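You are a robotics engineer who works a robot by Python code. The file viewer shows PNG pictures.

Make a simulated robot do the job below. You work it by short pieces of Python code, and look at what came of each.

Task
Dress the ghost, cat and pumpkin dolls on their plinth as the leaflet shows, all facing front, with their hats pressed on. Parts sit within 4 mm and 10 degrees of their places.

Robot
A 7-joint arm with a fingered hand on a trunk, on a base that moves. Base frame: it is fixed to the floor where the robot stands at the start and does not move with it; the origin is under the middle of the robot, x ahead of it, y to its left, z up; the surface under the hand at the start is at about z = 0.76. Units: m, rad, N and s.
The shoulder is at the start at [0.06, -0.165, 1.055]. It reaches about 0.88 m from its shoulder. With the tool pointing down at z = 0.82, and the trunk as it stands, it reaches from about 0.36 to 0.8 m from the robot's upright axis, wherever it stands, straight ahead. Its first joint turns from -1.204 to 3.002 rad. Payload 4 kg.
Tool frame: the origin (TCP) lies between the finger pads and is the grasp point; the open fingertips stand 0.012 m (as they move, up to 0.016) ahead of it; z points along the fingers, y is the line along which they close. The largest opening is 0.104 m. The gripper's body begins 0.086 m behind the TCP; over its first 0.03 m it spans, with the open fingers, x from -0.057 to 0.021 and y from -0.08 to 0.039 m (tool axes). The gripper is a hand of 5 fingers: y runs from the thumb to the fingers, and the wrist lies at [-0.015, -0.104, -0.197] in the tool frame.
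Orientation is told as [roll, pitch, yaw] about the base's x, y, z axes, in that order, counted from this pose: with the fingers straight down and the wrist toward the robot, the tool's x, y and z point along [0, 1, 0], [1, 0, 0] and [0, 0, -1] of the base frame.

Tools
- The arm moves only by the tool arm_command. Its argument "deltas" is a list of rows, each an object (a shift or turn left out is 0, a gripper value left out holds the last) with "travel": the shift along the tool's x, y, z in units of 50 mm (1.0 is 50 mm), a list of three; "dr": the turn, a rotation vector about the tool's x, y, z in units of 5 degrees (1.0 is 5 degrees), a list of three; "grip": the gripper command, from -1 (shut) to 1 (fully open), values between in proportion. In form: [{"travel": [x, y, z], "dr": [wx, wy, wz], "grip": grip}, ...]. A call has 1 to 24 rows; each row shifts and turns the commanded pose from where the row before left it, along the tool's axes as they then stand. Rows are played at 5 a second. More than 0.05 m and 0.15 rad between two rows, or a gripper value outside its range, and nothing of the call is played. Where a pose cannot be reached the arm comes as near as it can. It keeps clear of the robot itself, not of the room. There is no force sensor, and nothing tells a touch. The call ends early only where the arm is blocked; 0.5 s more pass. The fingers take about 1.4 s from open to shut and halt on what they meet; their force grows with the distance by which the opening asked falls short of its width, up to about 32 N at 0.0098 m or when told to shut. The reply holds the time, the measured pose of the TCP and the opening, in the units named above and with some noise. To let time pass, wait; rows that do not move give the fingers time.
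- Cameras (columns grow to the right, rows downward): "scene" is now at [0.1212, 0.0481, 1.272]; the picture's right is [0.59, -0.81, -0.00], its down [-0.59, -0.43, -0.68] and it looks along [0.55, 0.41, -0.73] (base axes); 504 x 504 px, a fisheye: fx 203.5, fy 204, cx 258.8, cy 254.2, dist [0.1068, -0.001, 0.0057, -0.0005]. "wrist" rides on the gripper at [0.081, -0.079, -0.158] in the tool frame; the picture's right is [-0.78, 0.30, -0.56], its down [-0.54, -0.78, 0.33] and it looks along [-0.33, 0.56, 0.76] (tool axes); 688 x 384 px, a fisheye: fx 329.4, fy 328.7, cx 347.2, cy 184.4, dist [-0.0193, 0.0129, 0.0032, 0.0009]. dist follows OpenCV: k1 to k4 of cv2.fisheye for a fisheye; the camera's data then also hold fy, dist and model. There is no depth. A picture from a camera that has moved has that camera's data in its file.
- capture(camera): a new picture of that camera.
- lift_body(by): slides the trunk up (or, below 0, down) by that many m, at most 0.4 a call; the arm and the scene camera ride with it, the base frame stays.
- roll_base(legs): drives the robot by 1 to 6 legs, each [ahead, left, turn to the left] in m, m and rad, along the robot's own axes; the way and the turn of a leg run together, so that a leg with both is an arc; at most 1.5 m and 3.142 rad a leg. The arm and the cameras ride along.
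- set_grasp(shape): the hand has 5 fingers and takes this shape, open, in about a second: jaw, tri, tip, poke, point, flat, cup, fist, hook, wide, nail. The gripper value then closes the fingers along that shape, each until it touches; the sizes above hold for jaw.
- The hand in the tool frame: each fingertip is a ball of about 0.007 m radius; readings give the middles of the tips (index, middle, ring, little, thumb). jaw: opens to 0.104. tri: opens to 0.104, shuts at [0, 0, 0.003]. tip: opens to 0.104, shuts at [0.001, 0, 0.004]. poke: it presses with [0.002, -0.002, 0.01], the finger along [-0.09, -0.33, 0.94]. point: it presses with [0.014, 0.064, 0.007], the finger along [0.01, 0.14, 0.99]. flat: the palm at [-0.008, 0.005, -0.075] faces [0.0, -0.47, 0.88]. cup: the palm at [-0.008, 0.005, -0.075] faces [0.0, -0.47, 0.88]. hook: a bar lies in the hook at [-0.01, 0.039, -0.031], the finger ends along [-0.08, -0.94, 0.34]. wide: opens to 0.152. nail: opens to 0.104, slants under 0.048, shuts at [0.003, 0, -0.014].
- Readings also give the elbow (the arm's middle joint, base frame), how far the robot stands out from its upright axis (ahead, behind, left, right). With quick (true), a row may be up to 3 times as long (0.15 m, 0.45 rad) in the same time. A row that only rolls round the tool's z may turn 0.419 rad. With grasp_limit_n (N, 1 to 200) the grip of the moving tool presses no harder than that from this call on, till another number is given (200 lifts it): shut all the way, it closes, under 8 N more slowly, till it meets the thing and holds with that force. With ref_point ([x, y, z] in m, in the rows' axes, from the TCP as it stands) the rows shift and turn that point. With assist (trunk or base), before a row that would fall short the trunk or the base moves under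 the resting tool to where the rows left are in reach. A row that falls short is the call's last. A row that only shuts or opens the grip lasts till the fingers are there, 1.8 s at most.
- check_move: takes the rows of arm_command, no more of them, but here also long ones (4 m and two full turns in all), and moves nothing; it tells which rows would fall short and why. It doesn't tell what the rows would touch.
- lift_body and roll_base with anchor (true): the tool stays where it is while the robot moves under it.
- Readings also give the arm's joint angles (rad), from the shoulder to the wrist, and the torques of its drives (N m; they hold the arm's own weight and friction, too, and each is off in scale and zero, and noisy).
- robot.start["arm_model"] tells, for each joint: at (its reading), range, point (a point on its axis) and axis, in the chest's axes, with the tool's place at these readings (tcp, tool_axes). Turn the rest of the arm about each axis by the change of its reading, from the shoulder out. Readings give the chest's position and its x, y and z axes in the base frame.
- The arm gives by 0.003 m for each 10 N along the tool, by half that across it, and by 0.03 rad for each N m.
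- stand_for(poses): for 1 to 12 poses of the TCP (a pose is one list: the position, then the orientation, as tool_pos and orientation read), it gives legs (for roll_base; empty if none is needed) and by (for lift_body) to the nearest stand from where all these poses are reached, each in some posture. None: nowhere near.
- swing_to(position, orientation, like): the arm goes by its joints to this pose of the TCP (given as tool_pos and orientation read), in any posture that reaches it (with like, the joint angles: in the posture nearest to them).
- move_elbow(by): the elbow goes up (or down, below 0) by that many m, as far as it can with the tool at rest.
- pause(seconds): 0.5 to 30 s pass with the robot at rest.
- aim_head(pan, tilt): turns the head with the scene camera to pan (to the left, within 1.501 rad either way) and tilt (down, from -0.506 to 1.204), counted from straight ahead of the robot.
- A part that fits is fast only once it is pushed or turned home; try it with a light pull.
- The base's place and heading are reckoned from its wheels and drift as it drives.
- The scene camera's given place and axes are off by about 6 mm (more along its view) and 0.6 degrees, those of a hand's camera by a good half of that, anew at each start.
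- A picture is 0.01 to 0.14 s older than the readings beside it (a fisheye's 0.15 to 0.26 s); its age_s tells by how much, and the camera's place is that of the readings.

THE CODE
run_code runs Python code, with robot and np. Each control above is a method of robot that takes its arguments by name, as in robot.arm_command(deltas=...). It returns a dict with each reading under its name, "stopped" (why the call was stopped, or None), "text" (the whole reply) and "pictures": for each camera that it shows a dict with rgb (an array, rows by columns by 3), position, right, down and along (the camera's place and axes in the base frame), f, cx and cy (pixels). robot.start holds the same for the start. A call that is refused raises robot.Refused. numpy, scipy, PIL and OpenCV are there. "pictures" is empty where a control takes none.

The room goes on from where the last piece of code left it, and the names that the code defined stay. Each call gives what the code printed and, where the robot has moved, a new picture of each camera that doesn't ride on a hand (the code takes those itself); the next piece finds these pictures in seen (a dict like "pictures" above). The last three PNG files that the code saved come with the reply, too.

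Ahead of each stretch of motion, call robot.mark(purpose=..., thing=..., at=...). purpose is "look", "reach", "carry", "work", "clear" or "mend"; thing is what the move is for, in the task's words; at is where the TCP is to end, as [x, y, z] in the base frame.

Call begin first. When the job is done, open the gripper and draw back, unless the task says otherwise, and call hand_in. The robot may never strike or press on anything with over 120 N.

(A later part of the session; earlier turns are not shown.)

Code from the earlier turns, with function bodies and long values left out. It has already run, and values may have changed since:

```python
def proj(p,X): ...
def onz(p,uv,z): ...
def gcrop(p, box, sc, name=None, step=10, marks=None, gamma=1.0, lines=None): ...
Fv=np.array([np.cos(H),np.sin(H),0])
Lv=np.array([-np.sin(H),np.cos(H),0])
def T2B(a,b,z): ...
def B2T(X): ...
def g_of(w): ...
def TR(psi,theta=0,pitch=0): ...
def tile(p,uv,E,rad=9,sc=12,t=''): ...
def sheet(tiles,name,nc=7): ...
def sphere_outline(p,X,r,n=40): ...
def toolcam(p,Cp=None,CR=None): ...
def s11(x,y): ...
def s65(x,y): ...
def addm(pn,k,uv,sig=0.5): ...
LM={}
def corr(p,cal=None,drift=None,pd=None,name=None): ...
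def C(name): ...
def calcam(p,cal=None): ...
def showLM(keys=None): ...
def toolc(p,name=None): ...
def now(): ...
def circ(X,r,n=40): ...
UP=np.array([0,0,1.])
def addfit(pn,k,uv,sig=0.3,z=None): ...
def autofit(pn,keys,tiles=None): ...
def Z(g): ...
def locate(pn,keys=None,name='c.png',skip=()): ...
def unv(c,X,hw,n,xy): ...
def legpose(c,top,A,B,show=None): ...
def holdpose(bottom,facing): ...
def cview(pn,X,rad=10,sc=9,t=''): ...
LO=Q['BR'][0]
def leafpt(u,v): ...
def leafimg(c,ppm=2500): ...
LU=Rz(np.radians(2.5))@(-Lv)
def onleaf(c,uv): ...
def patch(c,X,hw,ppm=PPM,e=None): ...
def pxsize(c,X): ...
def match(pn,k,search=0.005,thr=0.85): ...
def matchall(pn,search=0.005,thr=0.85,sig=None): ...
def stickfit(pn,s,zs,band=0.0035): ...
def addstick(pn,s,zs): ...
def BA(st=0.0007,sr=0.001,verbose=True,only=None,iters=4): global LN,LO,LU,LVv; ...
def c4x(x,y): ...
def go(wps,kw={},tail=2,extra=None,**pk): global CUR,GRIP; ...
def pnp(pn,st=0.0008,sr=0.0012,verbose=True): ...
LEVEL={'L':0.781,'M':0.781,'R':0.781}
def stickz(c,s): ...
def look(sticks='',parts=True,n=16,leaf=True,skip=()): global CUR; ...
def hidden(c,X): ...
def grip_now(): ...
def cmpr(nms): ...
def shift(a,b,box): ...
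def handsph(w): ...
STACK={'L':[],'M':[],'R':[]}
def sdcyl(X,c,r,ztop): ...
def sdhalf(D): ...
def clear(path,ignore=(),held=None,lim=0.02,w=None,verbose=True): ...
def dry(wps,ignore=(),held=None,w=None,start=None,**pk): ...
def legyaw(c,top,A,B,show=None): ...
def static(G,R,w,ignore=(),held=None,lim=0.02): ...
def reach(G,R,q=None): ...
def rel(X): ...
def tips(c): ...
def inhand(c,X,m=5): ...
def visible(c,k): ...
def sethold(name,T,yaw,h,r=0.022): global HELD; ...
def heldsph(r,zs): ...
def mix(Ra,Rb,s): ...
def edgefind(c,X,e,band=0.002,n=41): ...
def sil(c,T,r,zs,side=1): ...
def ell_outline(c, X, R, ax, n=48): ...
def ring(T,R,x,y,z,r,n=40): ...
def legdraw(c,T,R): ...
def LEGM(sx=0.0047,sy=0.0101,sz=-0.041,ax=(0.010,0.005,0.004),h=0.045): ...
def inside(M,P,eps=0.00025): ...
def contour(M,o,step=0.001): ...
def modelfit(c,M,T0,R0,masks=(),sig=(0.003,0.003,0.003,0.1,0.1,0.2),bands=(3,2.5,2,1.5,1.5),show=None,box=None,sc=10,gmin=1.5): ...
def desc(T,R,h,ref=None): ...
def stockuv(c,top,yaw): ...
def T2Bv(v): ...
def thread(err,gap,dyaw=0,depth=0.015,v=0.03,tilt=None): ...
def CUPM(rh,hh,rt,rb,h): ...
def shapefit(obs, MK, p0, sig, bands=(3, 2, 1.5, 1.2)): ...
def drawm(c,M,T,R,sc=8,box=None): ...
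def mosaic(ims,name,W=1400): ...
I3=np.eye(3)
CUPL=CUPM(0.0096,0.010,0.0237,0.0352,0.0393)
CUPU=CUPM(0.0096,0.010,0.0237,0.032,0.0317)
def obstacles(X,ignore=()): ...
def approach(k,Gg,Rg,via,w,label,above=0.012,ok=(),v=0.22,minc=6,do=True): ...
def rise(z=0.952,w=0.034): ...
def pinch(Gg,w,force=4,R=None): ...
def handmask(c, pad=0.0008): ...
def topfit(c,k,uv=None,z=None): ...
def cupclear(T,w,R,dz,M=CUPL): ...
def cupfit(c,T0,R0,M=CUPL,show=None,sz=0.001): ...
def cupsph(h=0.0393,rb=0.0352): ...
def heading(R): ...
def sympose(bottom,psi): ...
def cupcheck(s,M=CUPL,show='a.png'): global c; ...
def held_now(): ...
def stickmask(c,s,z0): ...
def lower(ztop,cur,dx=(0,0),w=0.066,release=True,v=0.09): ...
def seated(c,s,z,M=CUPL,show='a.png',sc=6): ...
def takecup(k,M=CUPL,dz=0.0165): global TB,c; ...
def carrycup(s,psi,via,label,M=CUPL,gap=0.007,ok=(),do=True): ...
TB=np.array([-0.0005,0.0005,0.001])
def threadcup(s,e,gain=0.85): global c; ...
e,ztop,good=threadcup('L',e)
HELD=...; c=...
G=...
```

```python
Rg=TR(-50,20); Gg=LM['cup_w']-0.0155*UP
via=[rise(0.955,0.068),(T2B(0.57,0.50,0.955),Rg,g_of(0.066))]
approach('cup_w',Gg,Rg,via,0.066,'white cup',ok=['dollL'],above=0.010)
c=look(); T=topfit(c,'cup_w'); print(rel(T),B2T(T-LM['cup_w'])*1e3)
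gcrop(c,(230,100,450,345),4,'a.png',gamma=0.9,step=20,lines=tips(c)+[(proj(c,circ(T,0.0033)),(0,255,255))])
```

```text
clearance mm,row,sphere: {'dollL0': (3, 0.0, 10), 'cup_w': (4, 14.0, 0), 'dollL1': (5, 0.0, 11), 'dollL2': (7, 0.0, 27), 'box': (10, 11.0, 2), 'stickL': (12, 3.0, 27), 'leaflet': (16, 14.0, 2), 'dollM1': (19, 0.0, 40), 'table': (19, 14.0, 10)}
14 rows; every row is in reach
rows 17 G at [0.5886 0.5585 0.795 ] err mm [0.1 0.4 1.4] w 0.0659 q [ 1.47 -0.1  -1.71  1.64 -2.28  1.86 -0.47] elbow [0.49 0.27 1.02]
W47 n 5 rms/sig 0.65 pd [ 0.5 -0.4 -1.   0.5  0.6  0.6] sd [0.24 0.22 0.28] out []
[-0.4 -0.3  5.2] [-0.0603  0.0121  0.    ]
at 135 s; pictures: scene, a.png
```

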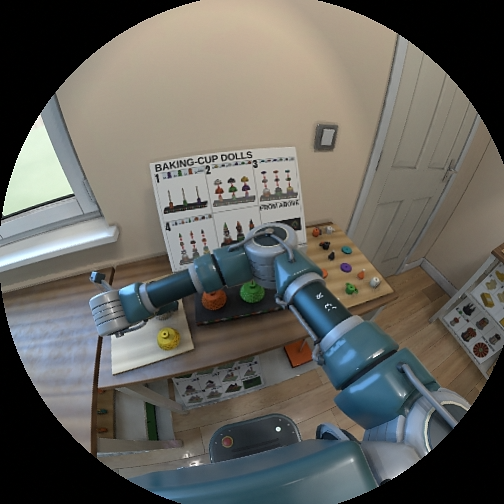

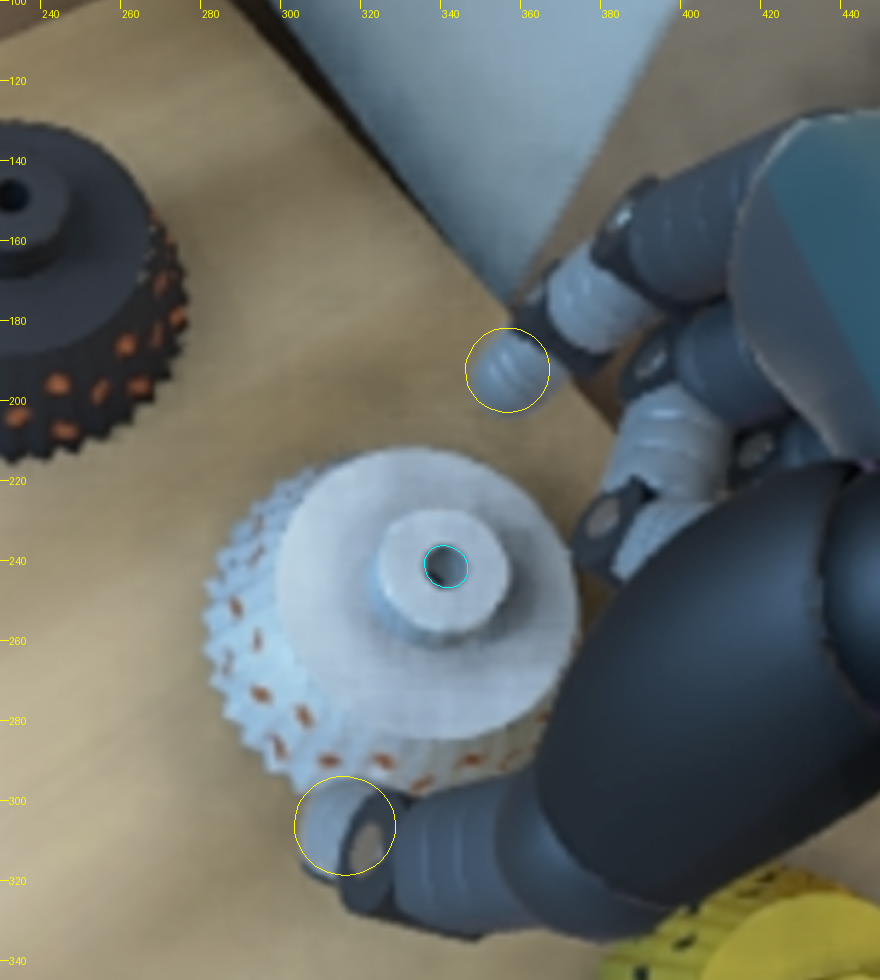

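```python
takecup('cup_w',CUPU,0.0155); G,R=grip_now()
carrycup('L',-45,[G+0.09*UP-0.005*Fv,T2B(0.577,0.50,0.955)],'white cup',M=CUPU,ok=['stickL'])
e,Tc,Rc=cupcheck('L',CUPU)
```

```text
rows 4 G at [0.587  0.5599 0.784 ] err mm [-1.4  1.8  0.5] w 0.0507 q [ 1.46 -0.1  -1.73  1.63 -2.29  1.85 -0.46] elbow [0.49 0.27 1.01]
W48 n 3 rms/sig 1.66 pd [ 1.6 -0.6  0.1 -0.1 -0.4  0.6] sd [0.28 0.27 0.29] out [('cup_y', [2.0, -4.0])]
moved [-0.1  1.   0. ] rel [-0.1 -0.3 14.9] 0.0507
top [0.5881 0.5597 0.7999] tilt(a,b) [-0.6  0.8] facing 346.7 rms 0.45 | top-ref [-0.2  0.5  0.8] bottom-ref [ -0.1   0.4 -11.2]
held top in tool [ 0.0053  0.0001 -0.0111]
clearance mm,row,sphere: {'stickL': (-2, 12.0, 67), 'table': (0, 0.0, 69), 'box': (14, 0.0, 5)}
12 rows; every row is in reach
rows 15 G at [0.5762 0.3992 0.9275] err mm [ 2.1 -1.1 -0.5] w 0.0501 q [ 2.    0.4  -1.8   2.14 -1.9   1.66 -0.54] elbow [0.44 0.11 1.18]
W49 n 33 rms/sig 0.17 pd [-0.8 -0.5 -0.4  0.   0.8 -0.6] sd [0.23 0.16 0.21] out []
top [0.575  0.3997 0.942 ] tilt(a,b) [-1.   0.5] facing 346.7 rms 0.45 | top-ref [ 1.2 -0.7 18.1] bottom-ref [ 1.4 -0.8  6.1]
hole-tip [ 1.3 -1.  18. ] slip [0.3 0.4 0. ] r 3.23 0.13
at 140 s; pictures: scene, a.png
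```

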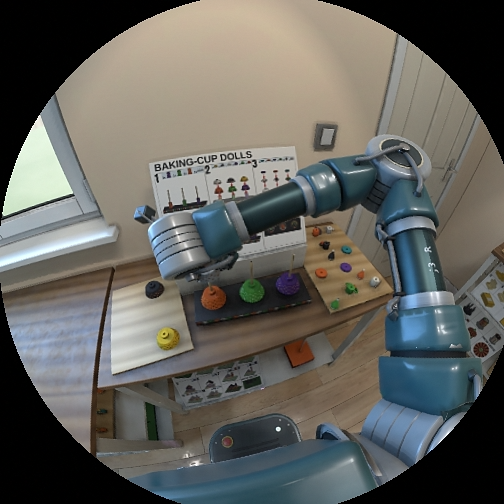

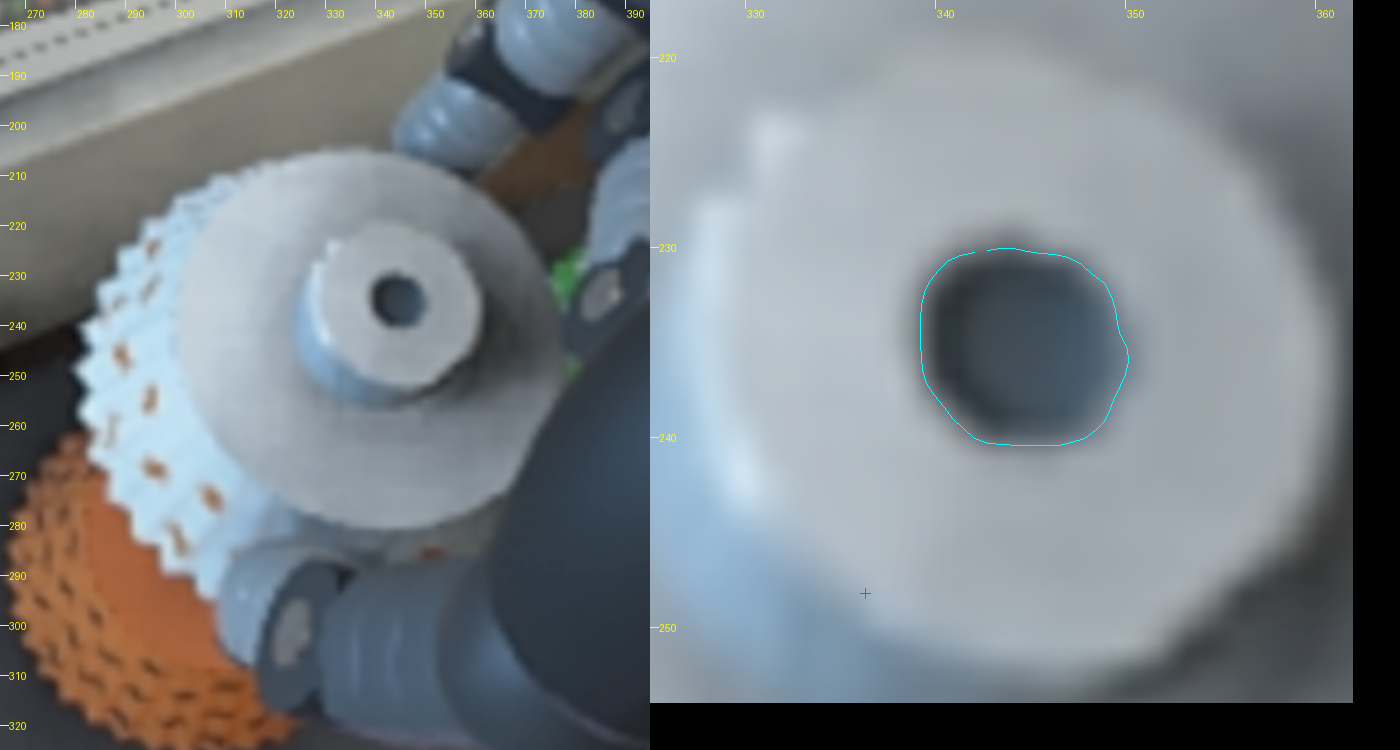

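```python
FF=np.array([-0.0003,0.0009,0])
def finishcup(s,e,M,ff=FF):
    global HELD,c
    e2,ztop,good=threadcup(s,e+ff,gain=1.0); print(good)
    if good:
        lower(LEVEL[s]+0.0125,ztop,(-0.8*e2[0],-0.8*e2[1])); HELD=None; c=look('LMR'.replace(s,'')); T=seated(c,s,LEVEL[s]+0.012,M)
        LEVEL[s]+=0.012; STACK[s]=[(0.036,0.812),(0.033,0.828),(0.028,0.8415),(0.01,0.8515)]
finishcup('L',e,CUPU)
```

```text
rows 8 G at [0.5733 0.4    0.9034] err mm [-0.9  1.   0.4] w 0.0501 q [ 1.96  0.38 -1.83  2.15 -1.96  1.65 -0.49] elbow [0.45 0.11 1.17]
W50 n 26 rms/sig 0.17 pd [ 0.5 -0.4 -0.2 -0.3 -0.4 -0.2] sd [0.23 0.17 0.22] out []
hand-side hole - tip [-0.4 -0.8 -5.8]
top [0.5737 0.4008 0.9182] tilt(a,b) [-0.7  1.5] facing 346.7 rms 0.45 | top-ref [ 0.4  0.7 -0.7] bottom-ref [  0.6   0.4 -12.7]
True
clearance mm,row,sphere: {'stickL': (10, 3.0, 27)}
8 rows; every row is in reach
rows 11 G at [0.574  0.4001 0.8376] err mm [-0.1 -0.  -0.1] w 0.0686 q [ 1.84  0.35 -1.94  2.15 -2.11  1.61 -0.4 ] elbow [0.47 0.12 1.14]
W51 n 13 rms/sig 0.22 pd [ 0.1 -0.   0.3  0.6 -0.1  0.4] sd [0.21 0.16 0.2 ] out []
top [0.5741 0.4015 0.8531] tilt(a,b) [-0.9  1.5] facing 346.7 rms 0.46 | top-ref [0.2 1.1 1.6] bottom-ref [  0.4   0.8 -10.4]
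at 145 s; pictures: scene, b.png, a.png
```

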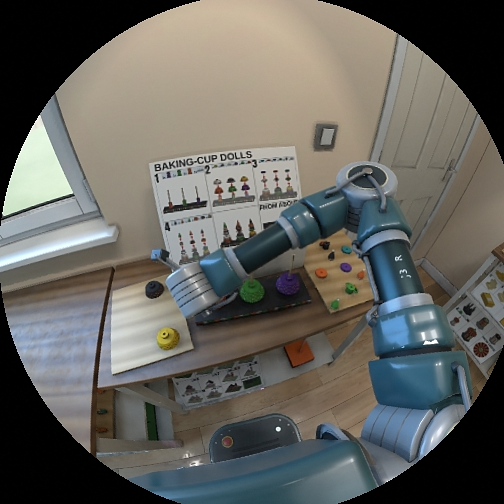

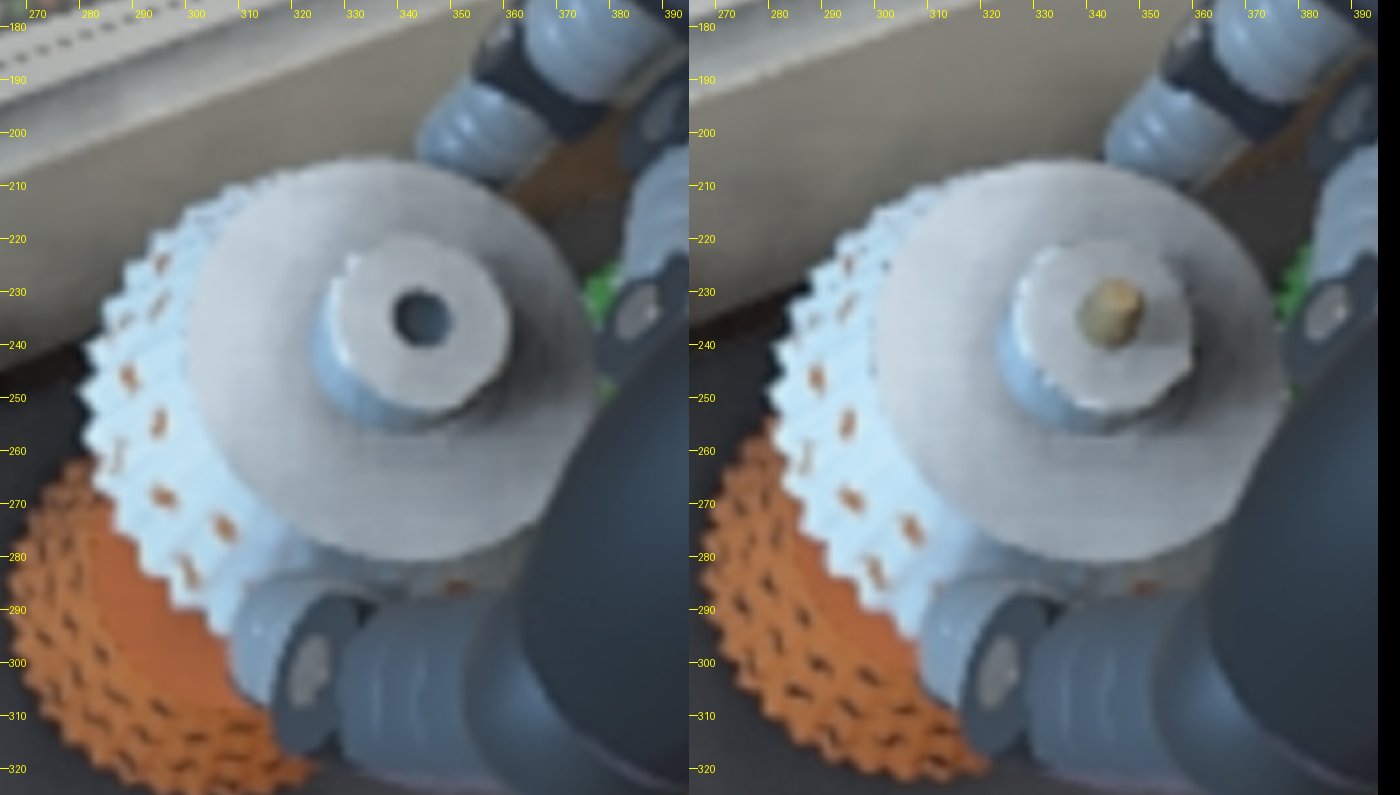

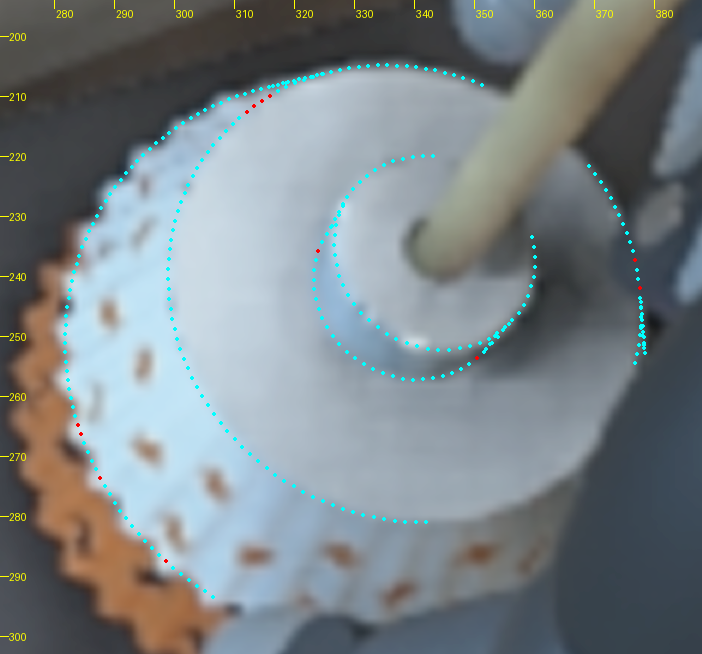

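```python
Rg=TR(-61,18); Gg=LM['cup_k']-0.0155*UP
via=[rise(0.955,0.068),(T2B(0.58,0.55,0.955),Rg,g_of(0.066)),(T2B(0.655,0.60,0.89),Rg,None)]
approach('cup_k',Gg,Rg,via,0.066,'black cup',ok=['dollL'],above=0.010,do=False)
```

```text
clearance mm,row,sphere: {'cup_k': (4, 15.0, 0), 'dollL1': (5, 0.0, 10), 'dollL2': (5, 0.0, 0), 'dollL3': (7, 0.0, 27), 'stickL': (9, 1.0, 27), 'box': (10, 15.0, 37), 'leaflet': (12, 15.0, 39), 'dollL0': (18, 0.0, 10), 'table': (19, 15.0, 10)}
15 rows; every row is in reach
at 145 s; pictures: scene
```

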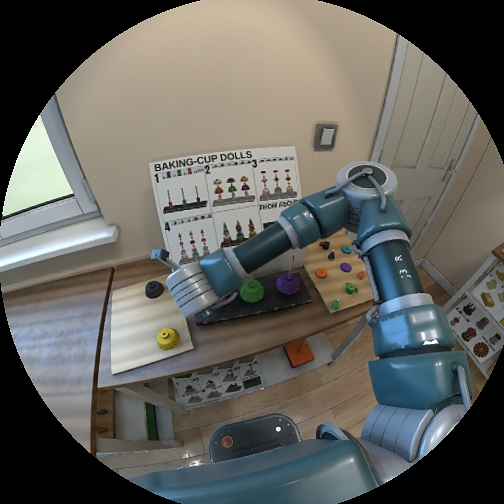

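```python
approach('cup_k',Gg,Rg,via,0.066,'black cup',ok=['dollL'],above=0.010)
c=look(); T=topfit(c,'cup_k'); print(rel(T),B2T(T-LM['cup_k'])*1e3)
gcrop(c,(230,60,520,345),4,'a.png',gamma=0.7,step=20,lines=tips(c)+[(proj(c,circ(T,0.0033)),(0,255,255))])
G,R=grip_now(); dry([(T-0.0155*UP,R,g_of(0.064))],ignore=['cup_k'])
```

```text
clearance mm,row,sphere: {'cup_k': (4, 15.0, 0), 'dollL1': (5, 0.0, 10), 'dollL2': (5, 0.0, 0), 'dollL3': (7, 0.0, 27), 'stickL': (9, 1.0, 27), 'box': (10, 15.0, 37), 'leaflet': (12, 15.0, 39), 'dollL0': (18, 0.0, 10), 'table': (19, 15.0, 10)}
15 rows; every row is in reach
rows 18 G at [0.671  0.5893 0.7932] err mm [-1.9 -1.9 -0.3] w 0.0674 q [ 1.49 -0.3  -1.72  1.09 -2.21  1.77 -0.61] elbow [0.47 0.34 1.03]
W52 n 1 rms/sig 0.28 pd [ 0.5  1.2 -0.4  0.6 -0.1  0.2] sd [0.31 0.41 0.73] out []
[1.3 0.  6.3] [-0.0344 -0.0658  0.    ]
clearance mm,row,sphere: {'table': (9, 2.0, 10), 'box': (9, 0.7, 37), 'leaflet': (11, 0.0, 39)}
2 rows; every row is in reach
at 149 s; pictures: scene, a.png
```

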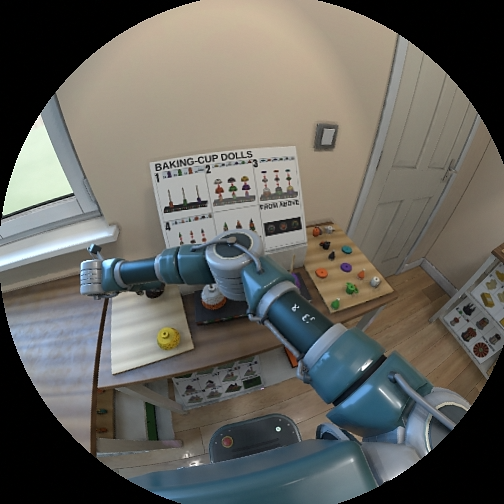

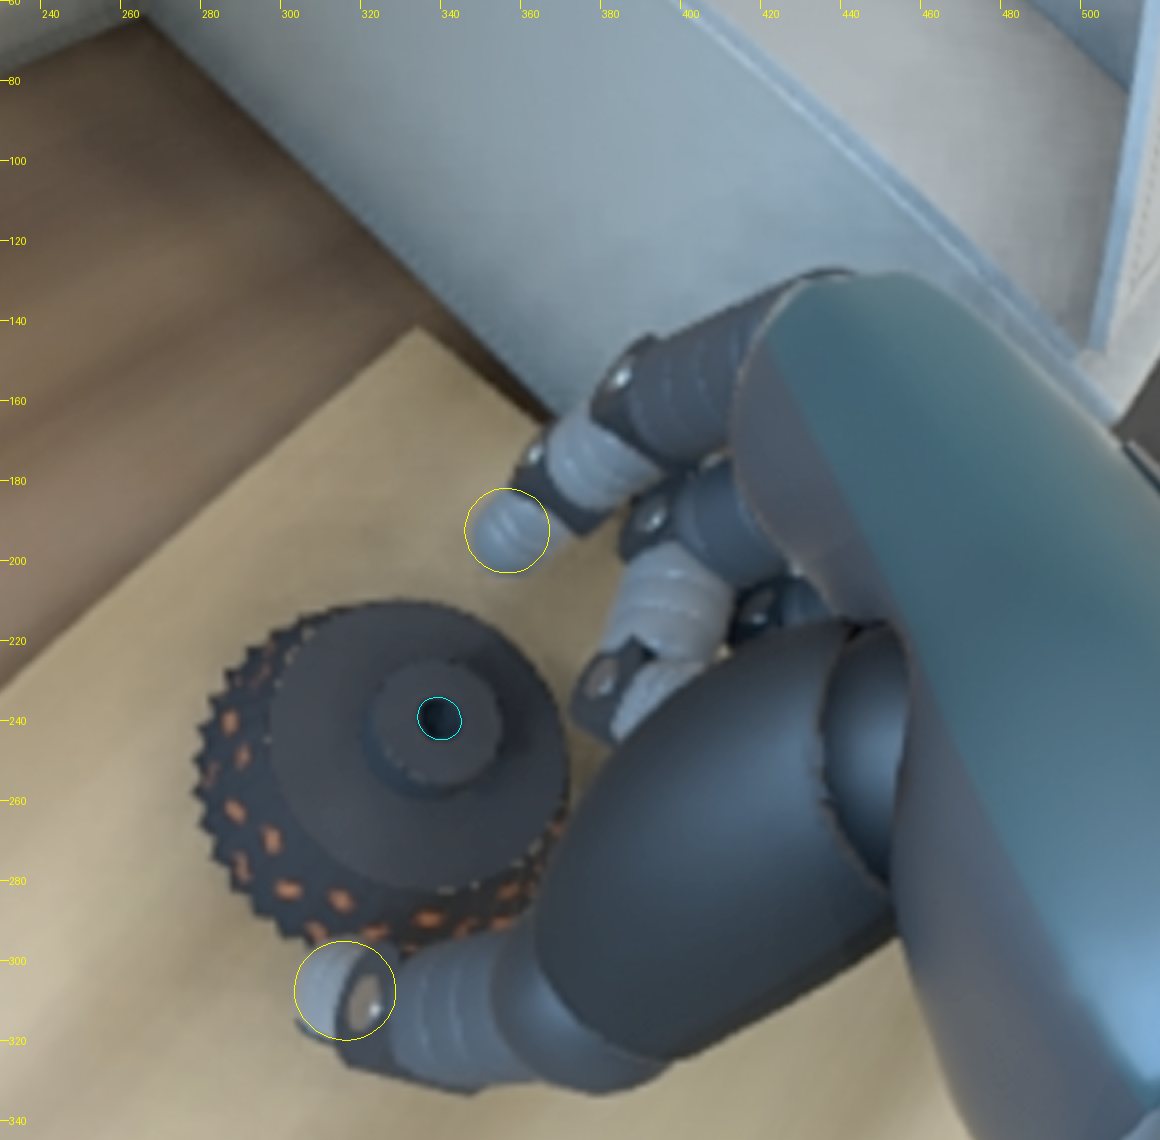

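```python
takecup('cup_k',CUPU,0.015); G,R=grip_now()
carrycup('M',-35,[G+0.045*UP+0.002*Lv,T2B(0.595,0.57,0.93),T2B(0.565,0.47,0.965)],'black cup',M=CUPU,ok=['stickM'])
e,Tc,Rc=cupcheck('M',CUPU)
```

```text
rows 4 G at [0.6725 0.5912 0.786 ] err mm [-0.4  0.1  2. ] w 0.0489 q [ 1.46 -0.3  -1.7   1.08 -2.25  1.77 -0.62] elbow [0.47 0.34 1.02]
W53 no features
W53 no features
moved [-1.3  0.6  0. ] rel [-0.6 -0.9 13. ] 0.0489
top [0.6714 0.5927 0.8003] tilt(a,b) [-1.1  1.4] facing 346.7 rms 0.49 | top-ref [-0.1  0.9  1.3] bottom-ref [  0.1   0.6 -10.7]
held top in tool [ 0.0037 -0.0005 -0.0096]
clearance mm,row,sphere: {'stickM': (-2, 16.0, 67), 'table': (0, 0.0, 68), 'box': (10, 0.3, 37), 'leaflet': (12, 1.0, 39), 'stickL': (17, 10.7, 70)}
16 rows; every row is in reach
rows 19 G at [0.5715 0.2909 0.928 ] err mm [-0.2  0.4 -2. ] w 0.047 q [ 1.92  0.84 -1.74  2.32 -2.03  1.57 -0.96] elbow [ 0.37 -0.02  1.14]
W54 n 37 rms/sig 0.27 pd [-0.  -1.3 -0.3  0.8  0.  -0.5] sd [0.19 0.22 0.19] out []
top [0.5703 0.2904 0.9412] tilt(a,b) [-1.   0.2] facing 346.7 rms 0.46 | top-ref [-0.2 -0.1 17.2] bottom-ref [-0.  -0.1  5.2]
hole-tip [ 0.2 -0.6 16.7] slip [0.7 0.2 0. ] r 3.29 0.09
at 156 s; pictures: scene, a.png
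```

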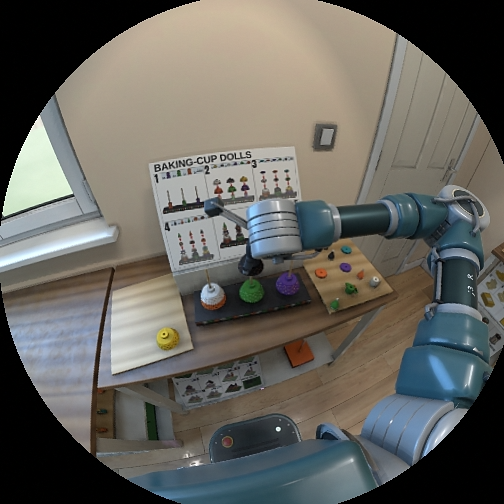

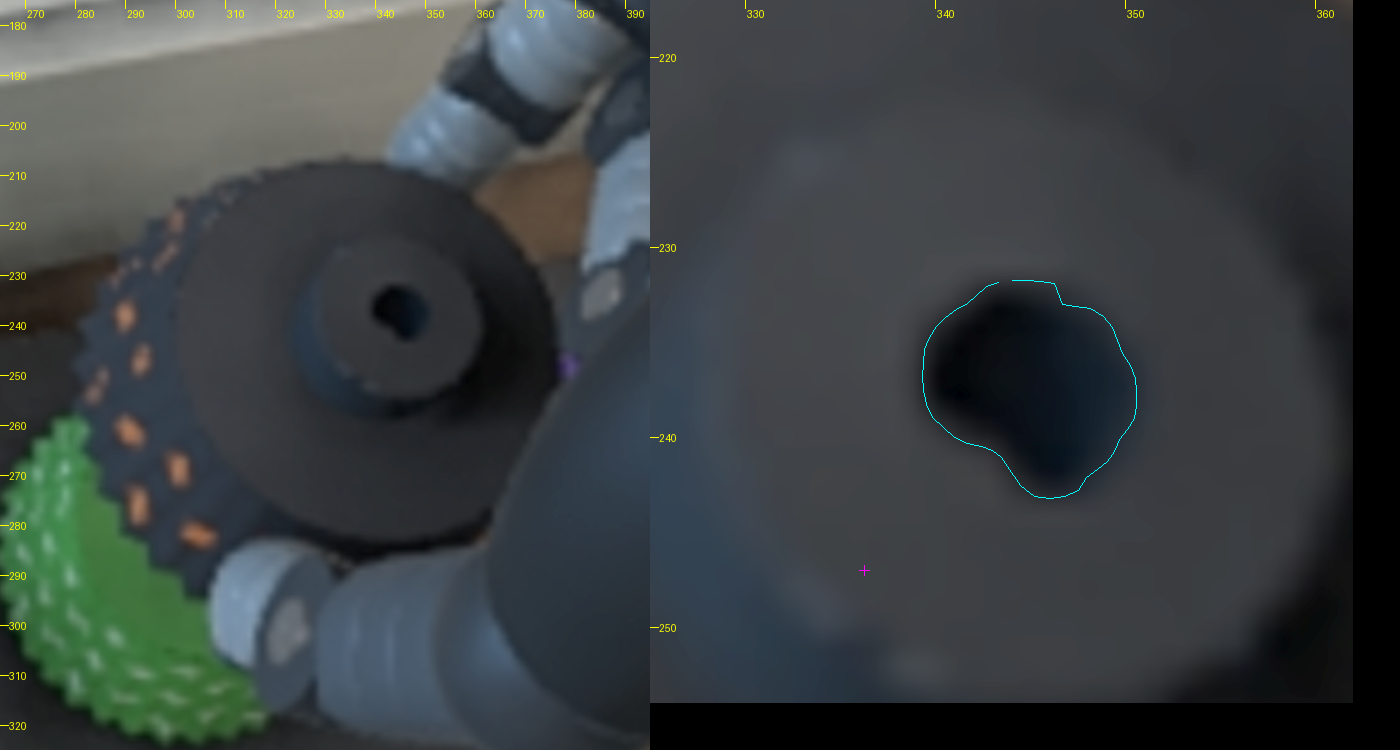

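```python
finishcup('M',e,CUPU,ff=0.7*FF)
```

```text
rows 7 G at [0.5714 0.2913 0.9051] err mm [0.2 1.7 0.1] w 0.0466 q [ 1.88  0.84 -1.77  2.33 -2.1   1.55 -0.93] elbow [ 0.38 -0.02  1.12]
W55 n 30 rms/sig 0.28 pd [ 0.1 -0.4 -1.1  0.   0.1  1. ] sd [0.19 0.21 0.19] out []
hand-side hole - tip [-0.2  0.5 -7. ]
top [0.5704 0.2913 0.9182] tilt(a,b) [-0.6 -0.4] facing 346.7 rms 0.54 | top-ref [ 0.2 -0.6 -0. ] bottom-ref [  0.3  -0.5 -12. ]
True
clearance mm,row,sphere: {'stickM': (7, 7.3, 45)}
8 rows; every row is in reach
rows 11 G at [0.5698 0.2917 0.8399] err mm [-1.8  1.1  0.9] w 0.0688 q [ 1.74  0.83 -1.86  2.33 -2.3   1.51 -0.85] elbow [ 0.39 -0.02  1.09]
W56 n 17 rms/sig 0.47 pd [ 1.3 -0.1 -0.2 -0.1 -0.2 -0.3] sd [0.15 0.21 0.2 ] out []
top [0.5705 0.2911 0.8517] tilt(a,b) [-0.3  0.9] facing 346.7 rms 0.58 | top-ref [-0.1  0.6  0.2] bottom-ref [ -0.1   0.4 -11.8]
at 161 s; pictures: scene, b.png, a.png
```

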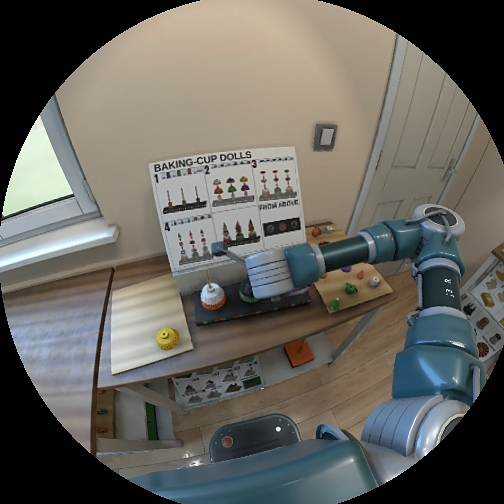

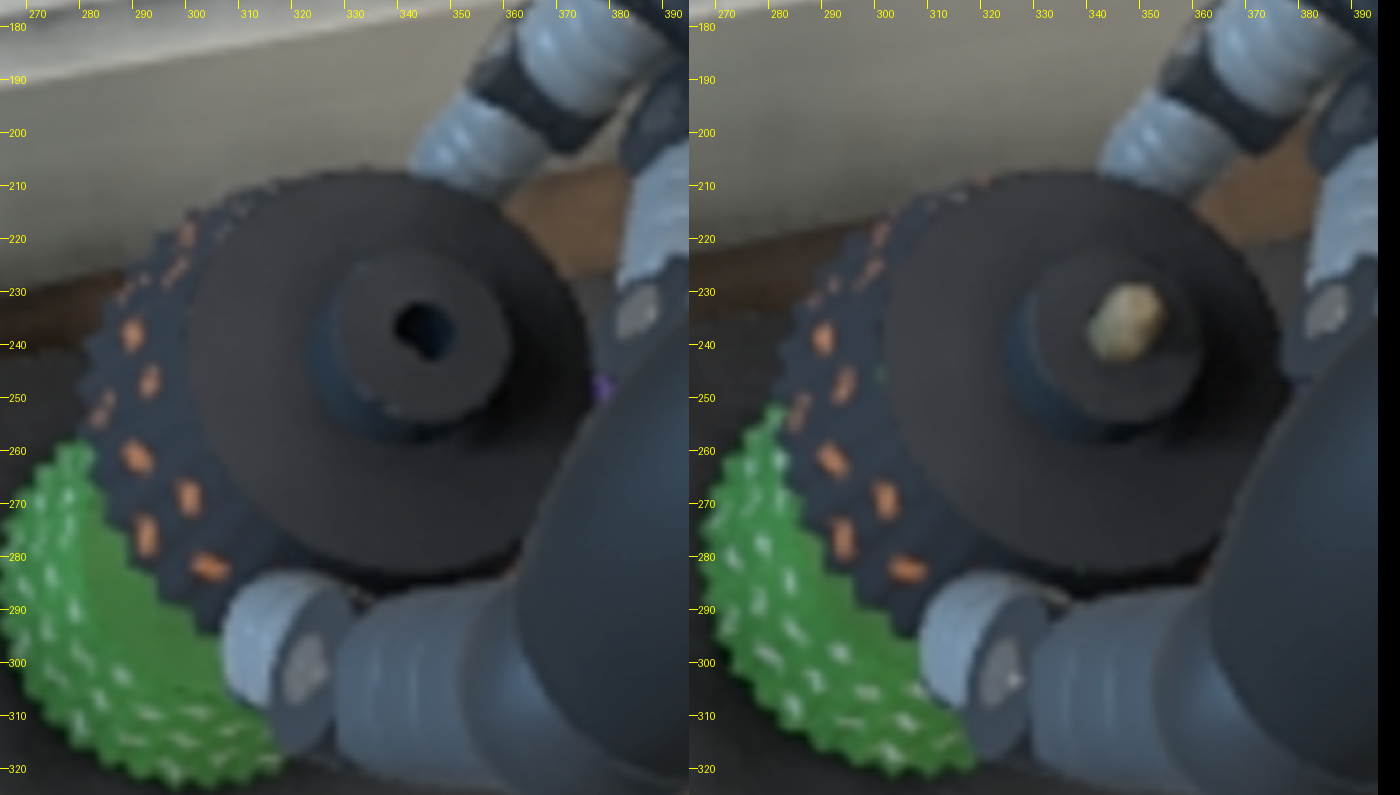

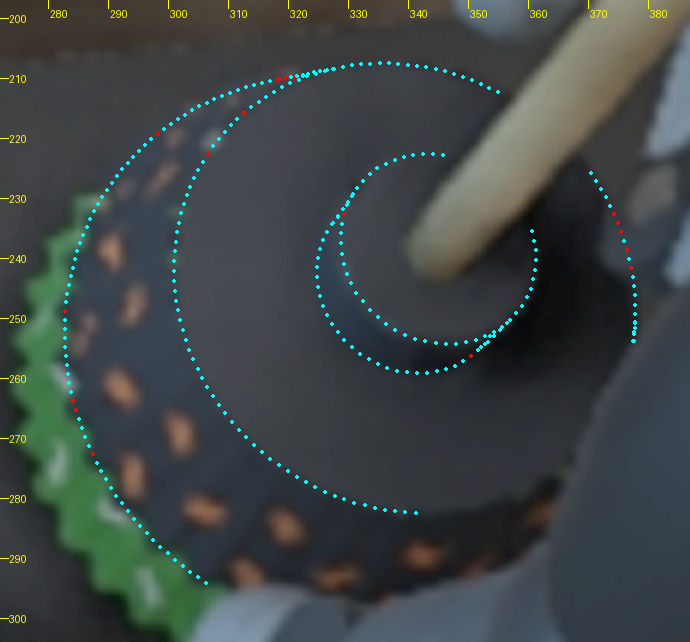

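```python
Rg=TR(-30,20); Gg=LM['cup_y']-0.0155*UP
via=[rise(0.96,0.068),(T2B(0.53,0.42,0.965),Rg,g_of(0.066))]
approach('cup_y',Gg,Rg,via,0.066,'yellow cup',ok=['dollM'],above=0.010)
c=look(); T=topfit(c,'cup_y'); print(rel(T),B2T(T-LM['cup_y'])*1e3)
gcrop(c,(230,100,450,345),4,'a.png',gamma=0.9,step=20,lines=tips(c)+[(proj(c,circ(T,0.0033)),(0,255,255))])
```

```text
clearance mm,row,sphere: {'dollM2': (4, 0.0, 0), 'cup_y': (4, 15.0, 0), 'dollM1': (6, 0.0, 0), 'stickM': (6, 0.0, 45), 'dollM3': (8, 0.0, 27), 'stickL': (18, 7.7, 0), 'table': (19, 15.0, 10)}
15 rows; every row is in reach
rows 18 G at [0.4936 0.5433 0.7947] err mm [-1.1  1.   1.2] w 0.0688 q [ 1.64 -0.04 -1.87  2.07 -2.23  1.72 -0.37] elbow [0.49 0.25 1.07]
W57 n 7 rms/sig 0.26 pd [ 0.3 -1.8 -1.1  0.5  1.1  0.2] sd [0.26 0.26 0.48] out []
[1.4 0.8 5.5] [0.009  0.1474 0.    ]
at 164 s; pictures: scene, a.png
```

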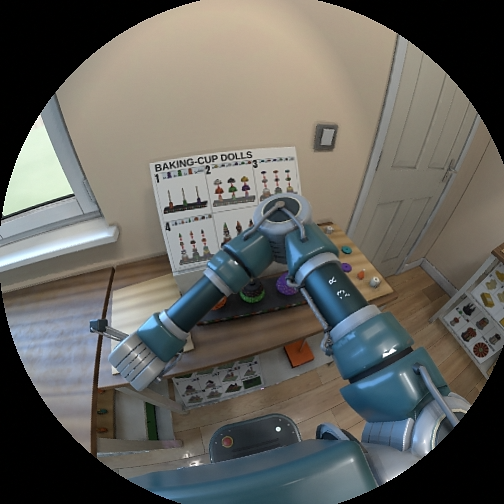

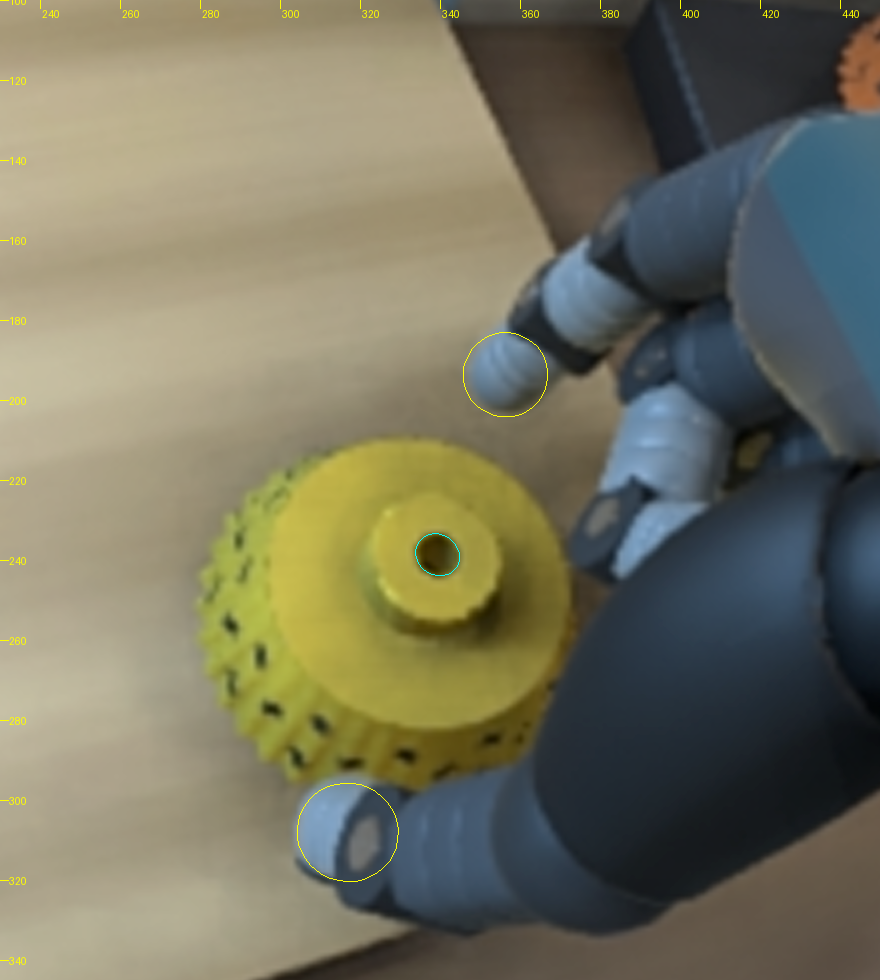

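```python
takecup('cup_y',CUPU,0.0155); G,R=grip_now()
carrycup('R',-28,[G+0.08*UP,T2B(0.505,0.47,0.96),T2B(0.545,0.33,0.965)],'yellow cup',M=CUPU,ok=['stickR'])
e,Tc,Rc=cupcheck('R',CUPU)
gcrop(c,(0,0,688,384),2,'b.png',step=50)
```

```text
rows 4 G at [0.4943 0.543  0.7835] err mm [-0.4  0.6 -0.1] w 0.0498 q [ 1.61 -0.03 -1.87  2.05 -2.26  1.73 -0.38] elbow [0.49 0.25 1.06]
W58 n 5 rms/sig 0.28 pd [ 0.1  0.1 -0.2  0.3  0.1 -0. ] sd [0.65 0.62 0.48] out []
moved [-0.4  0.2  0. ] rel [-0.5  0.2 15.8] 0.0498
top [0.4942 0.543  0.7994] tilt(a,b) [-0.3  1.2] facing 346.7 rms 0.42 | top-ref [-0.2  0.4  0.4] bottom-ref [ -0.1   0.1 -11.6]
held top in tool [ 0.0052  0.0007 -0.012 ]
clearance mm,row,sphere: {'stickR': (-2, 17.0, 67), 'table': (0, 0.0, 68), 'stickM': (18, 11.7, 71)}
17 rows; every row is in reach
rows 20 G at [0.5698 0.1802 0.9265] err mm [ 2.4 -0.9 -0.7] w 0.0492 q [ 1.84  1.31 -1.66  2.34 -2.06  1.31 -1.45] elbow [ 0.25 -0.1   1.08]
W59 n 41 rms/sig 0.25 pd [-0.1 -0.4 -1.2  0.4  1.   0.3] sd [0.19 0.17 0.17] out []
top [0.5695 0.1804 0.9412] tilt(a,b) [-1.  -0.1] facing 346.7 rms 0.44 | top-ref [ 2.2 -0.2 17.3] bottom-ref [ 2.4 -0.2  5.3]
hole-tip [ 2.5 -0.5 17. ] slip [0.4 0.7 0. ] r 3.21 0.1
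at 171 s; pictures: scene, a.png, b.png
```

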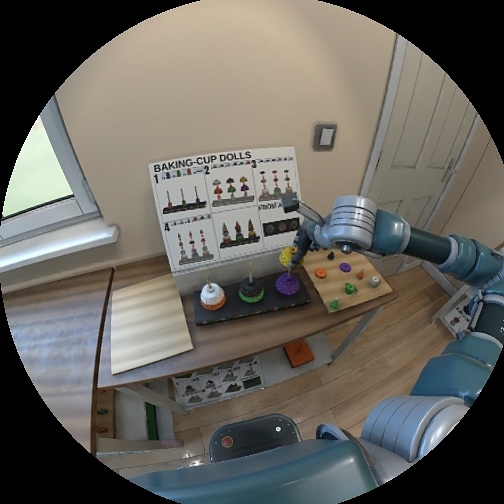

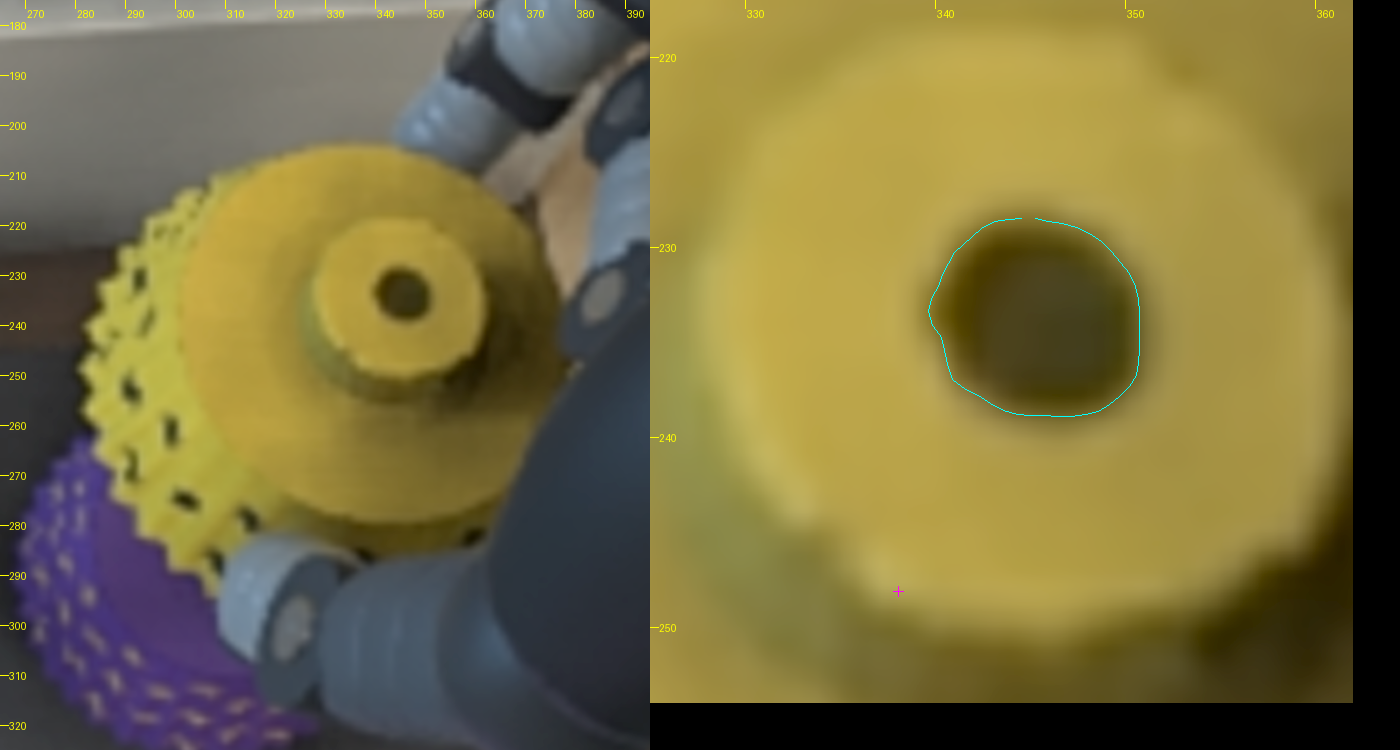

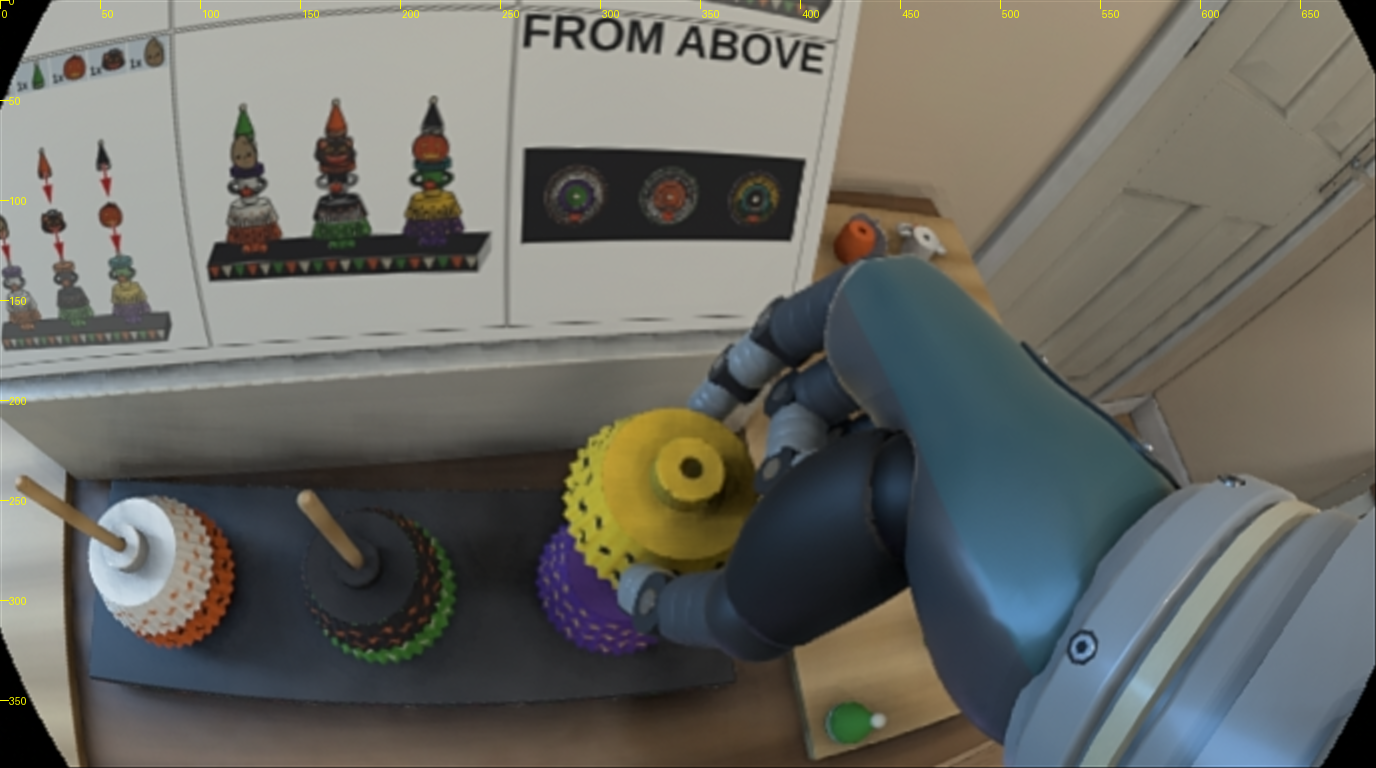

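```python
robot.mark(purpose='carry',thing='yellow cup',at=[float(x) for x in (LM['tipR'][0],LM['tipR'][1],0.845)])
finishcup('R',e,CUPU,ff=0.7*FF)
```

```text
rows 8 G at [0.5649 0.1799 0.9019] err mm [-2.3  0.  -0.3] w 0.0492 q [ 1.79  1.32 -1.69  2.36 -2.14  1.27 -1.42] elbow [ 0.25 -0.1   1.08]
W60 n 33 rms/sig 0.19 pd [ 1.6 -0.1  0.4 -0.2 -0.6 -0.1] sd [0.19 0.17 0.17] out []
hand-side hole - tip [-1.  -1.8 -5.9]
top [0.5672 0.1808 0.9173] tilt(a,b) [-0.5  2.1] facing 346.7 rms 0.49 | top-ref [ 1.   1.6 -1.1] bottom-ref [  1.1   1.2 -13.1]
True
clearance mm,row,sphere: {'stickR': (9, 3.0, 27)}
8 rows; every row is in reach
rows 11 G at [0.5673 0.1802 0.8373] err mm [ 0.  -0.6  0.3] w 0.0663 q [ 1.62  1.31 -1.77  2.36 -2.36  1.18 -1.32] elbow [ 0.25 -0.1   1.06]
W61 n 14 rms/sig 0.31 pd [-0.5  0.5 -0.2  1.2  0.6  0.1] sd [0.16 0.19 0.2 ] out []
top [0.5669 0.1807 0.8521] tilt(a,b) [-1.7 -0.1] facing 346.7 rms 0.44 | top-ref [-0.4  0.1  0.9] bottom-ref [ -0.    0.1 -11.1]
at 176 s; pictures: scene, b.png, a.png
```

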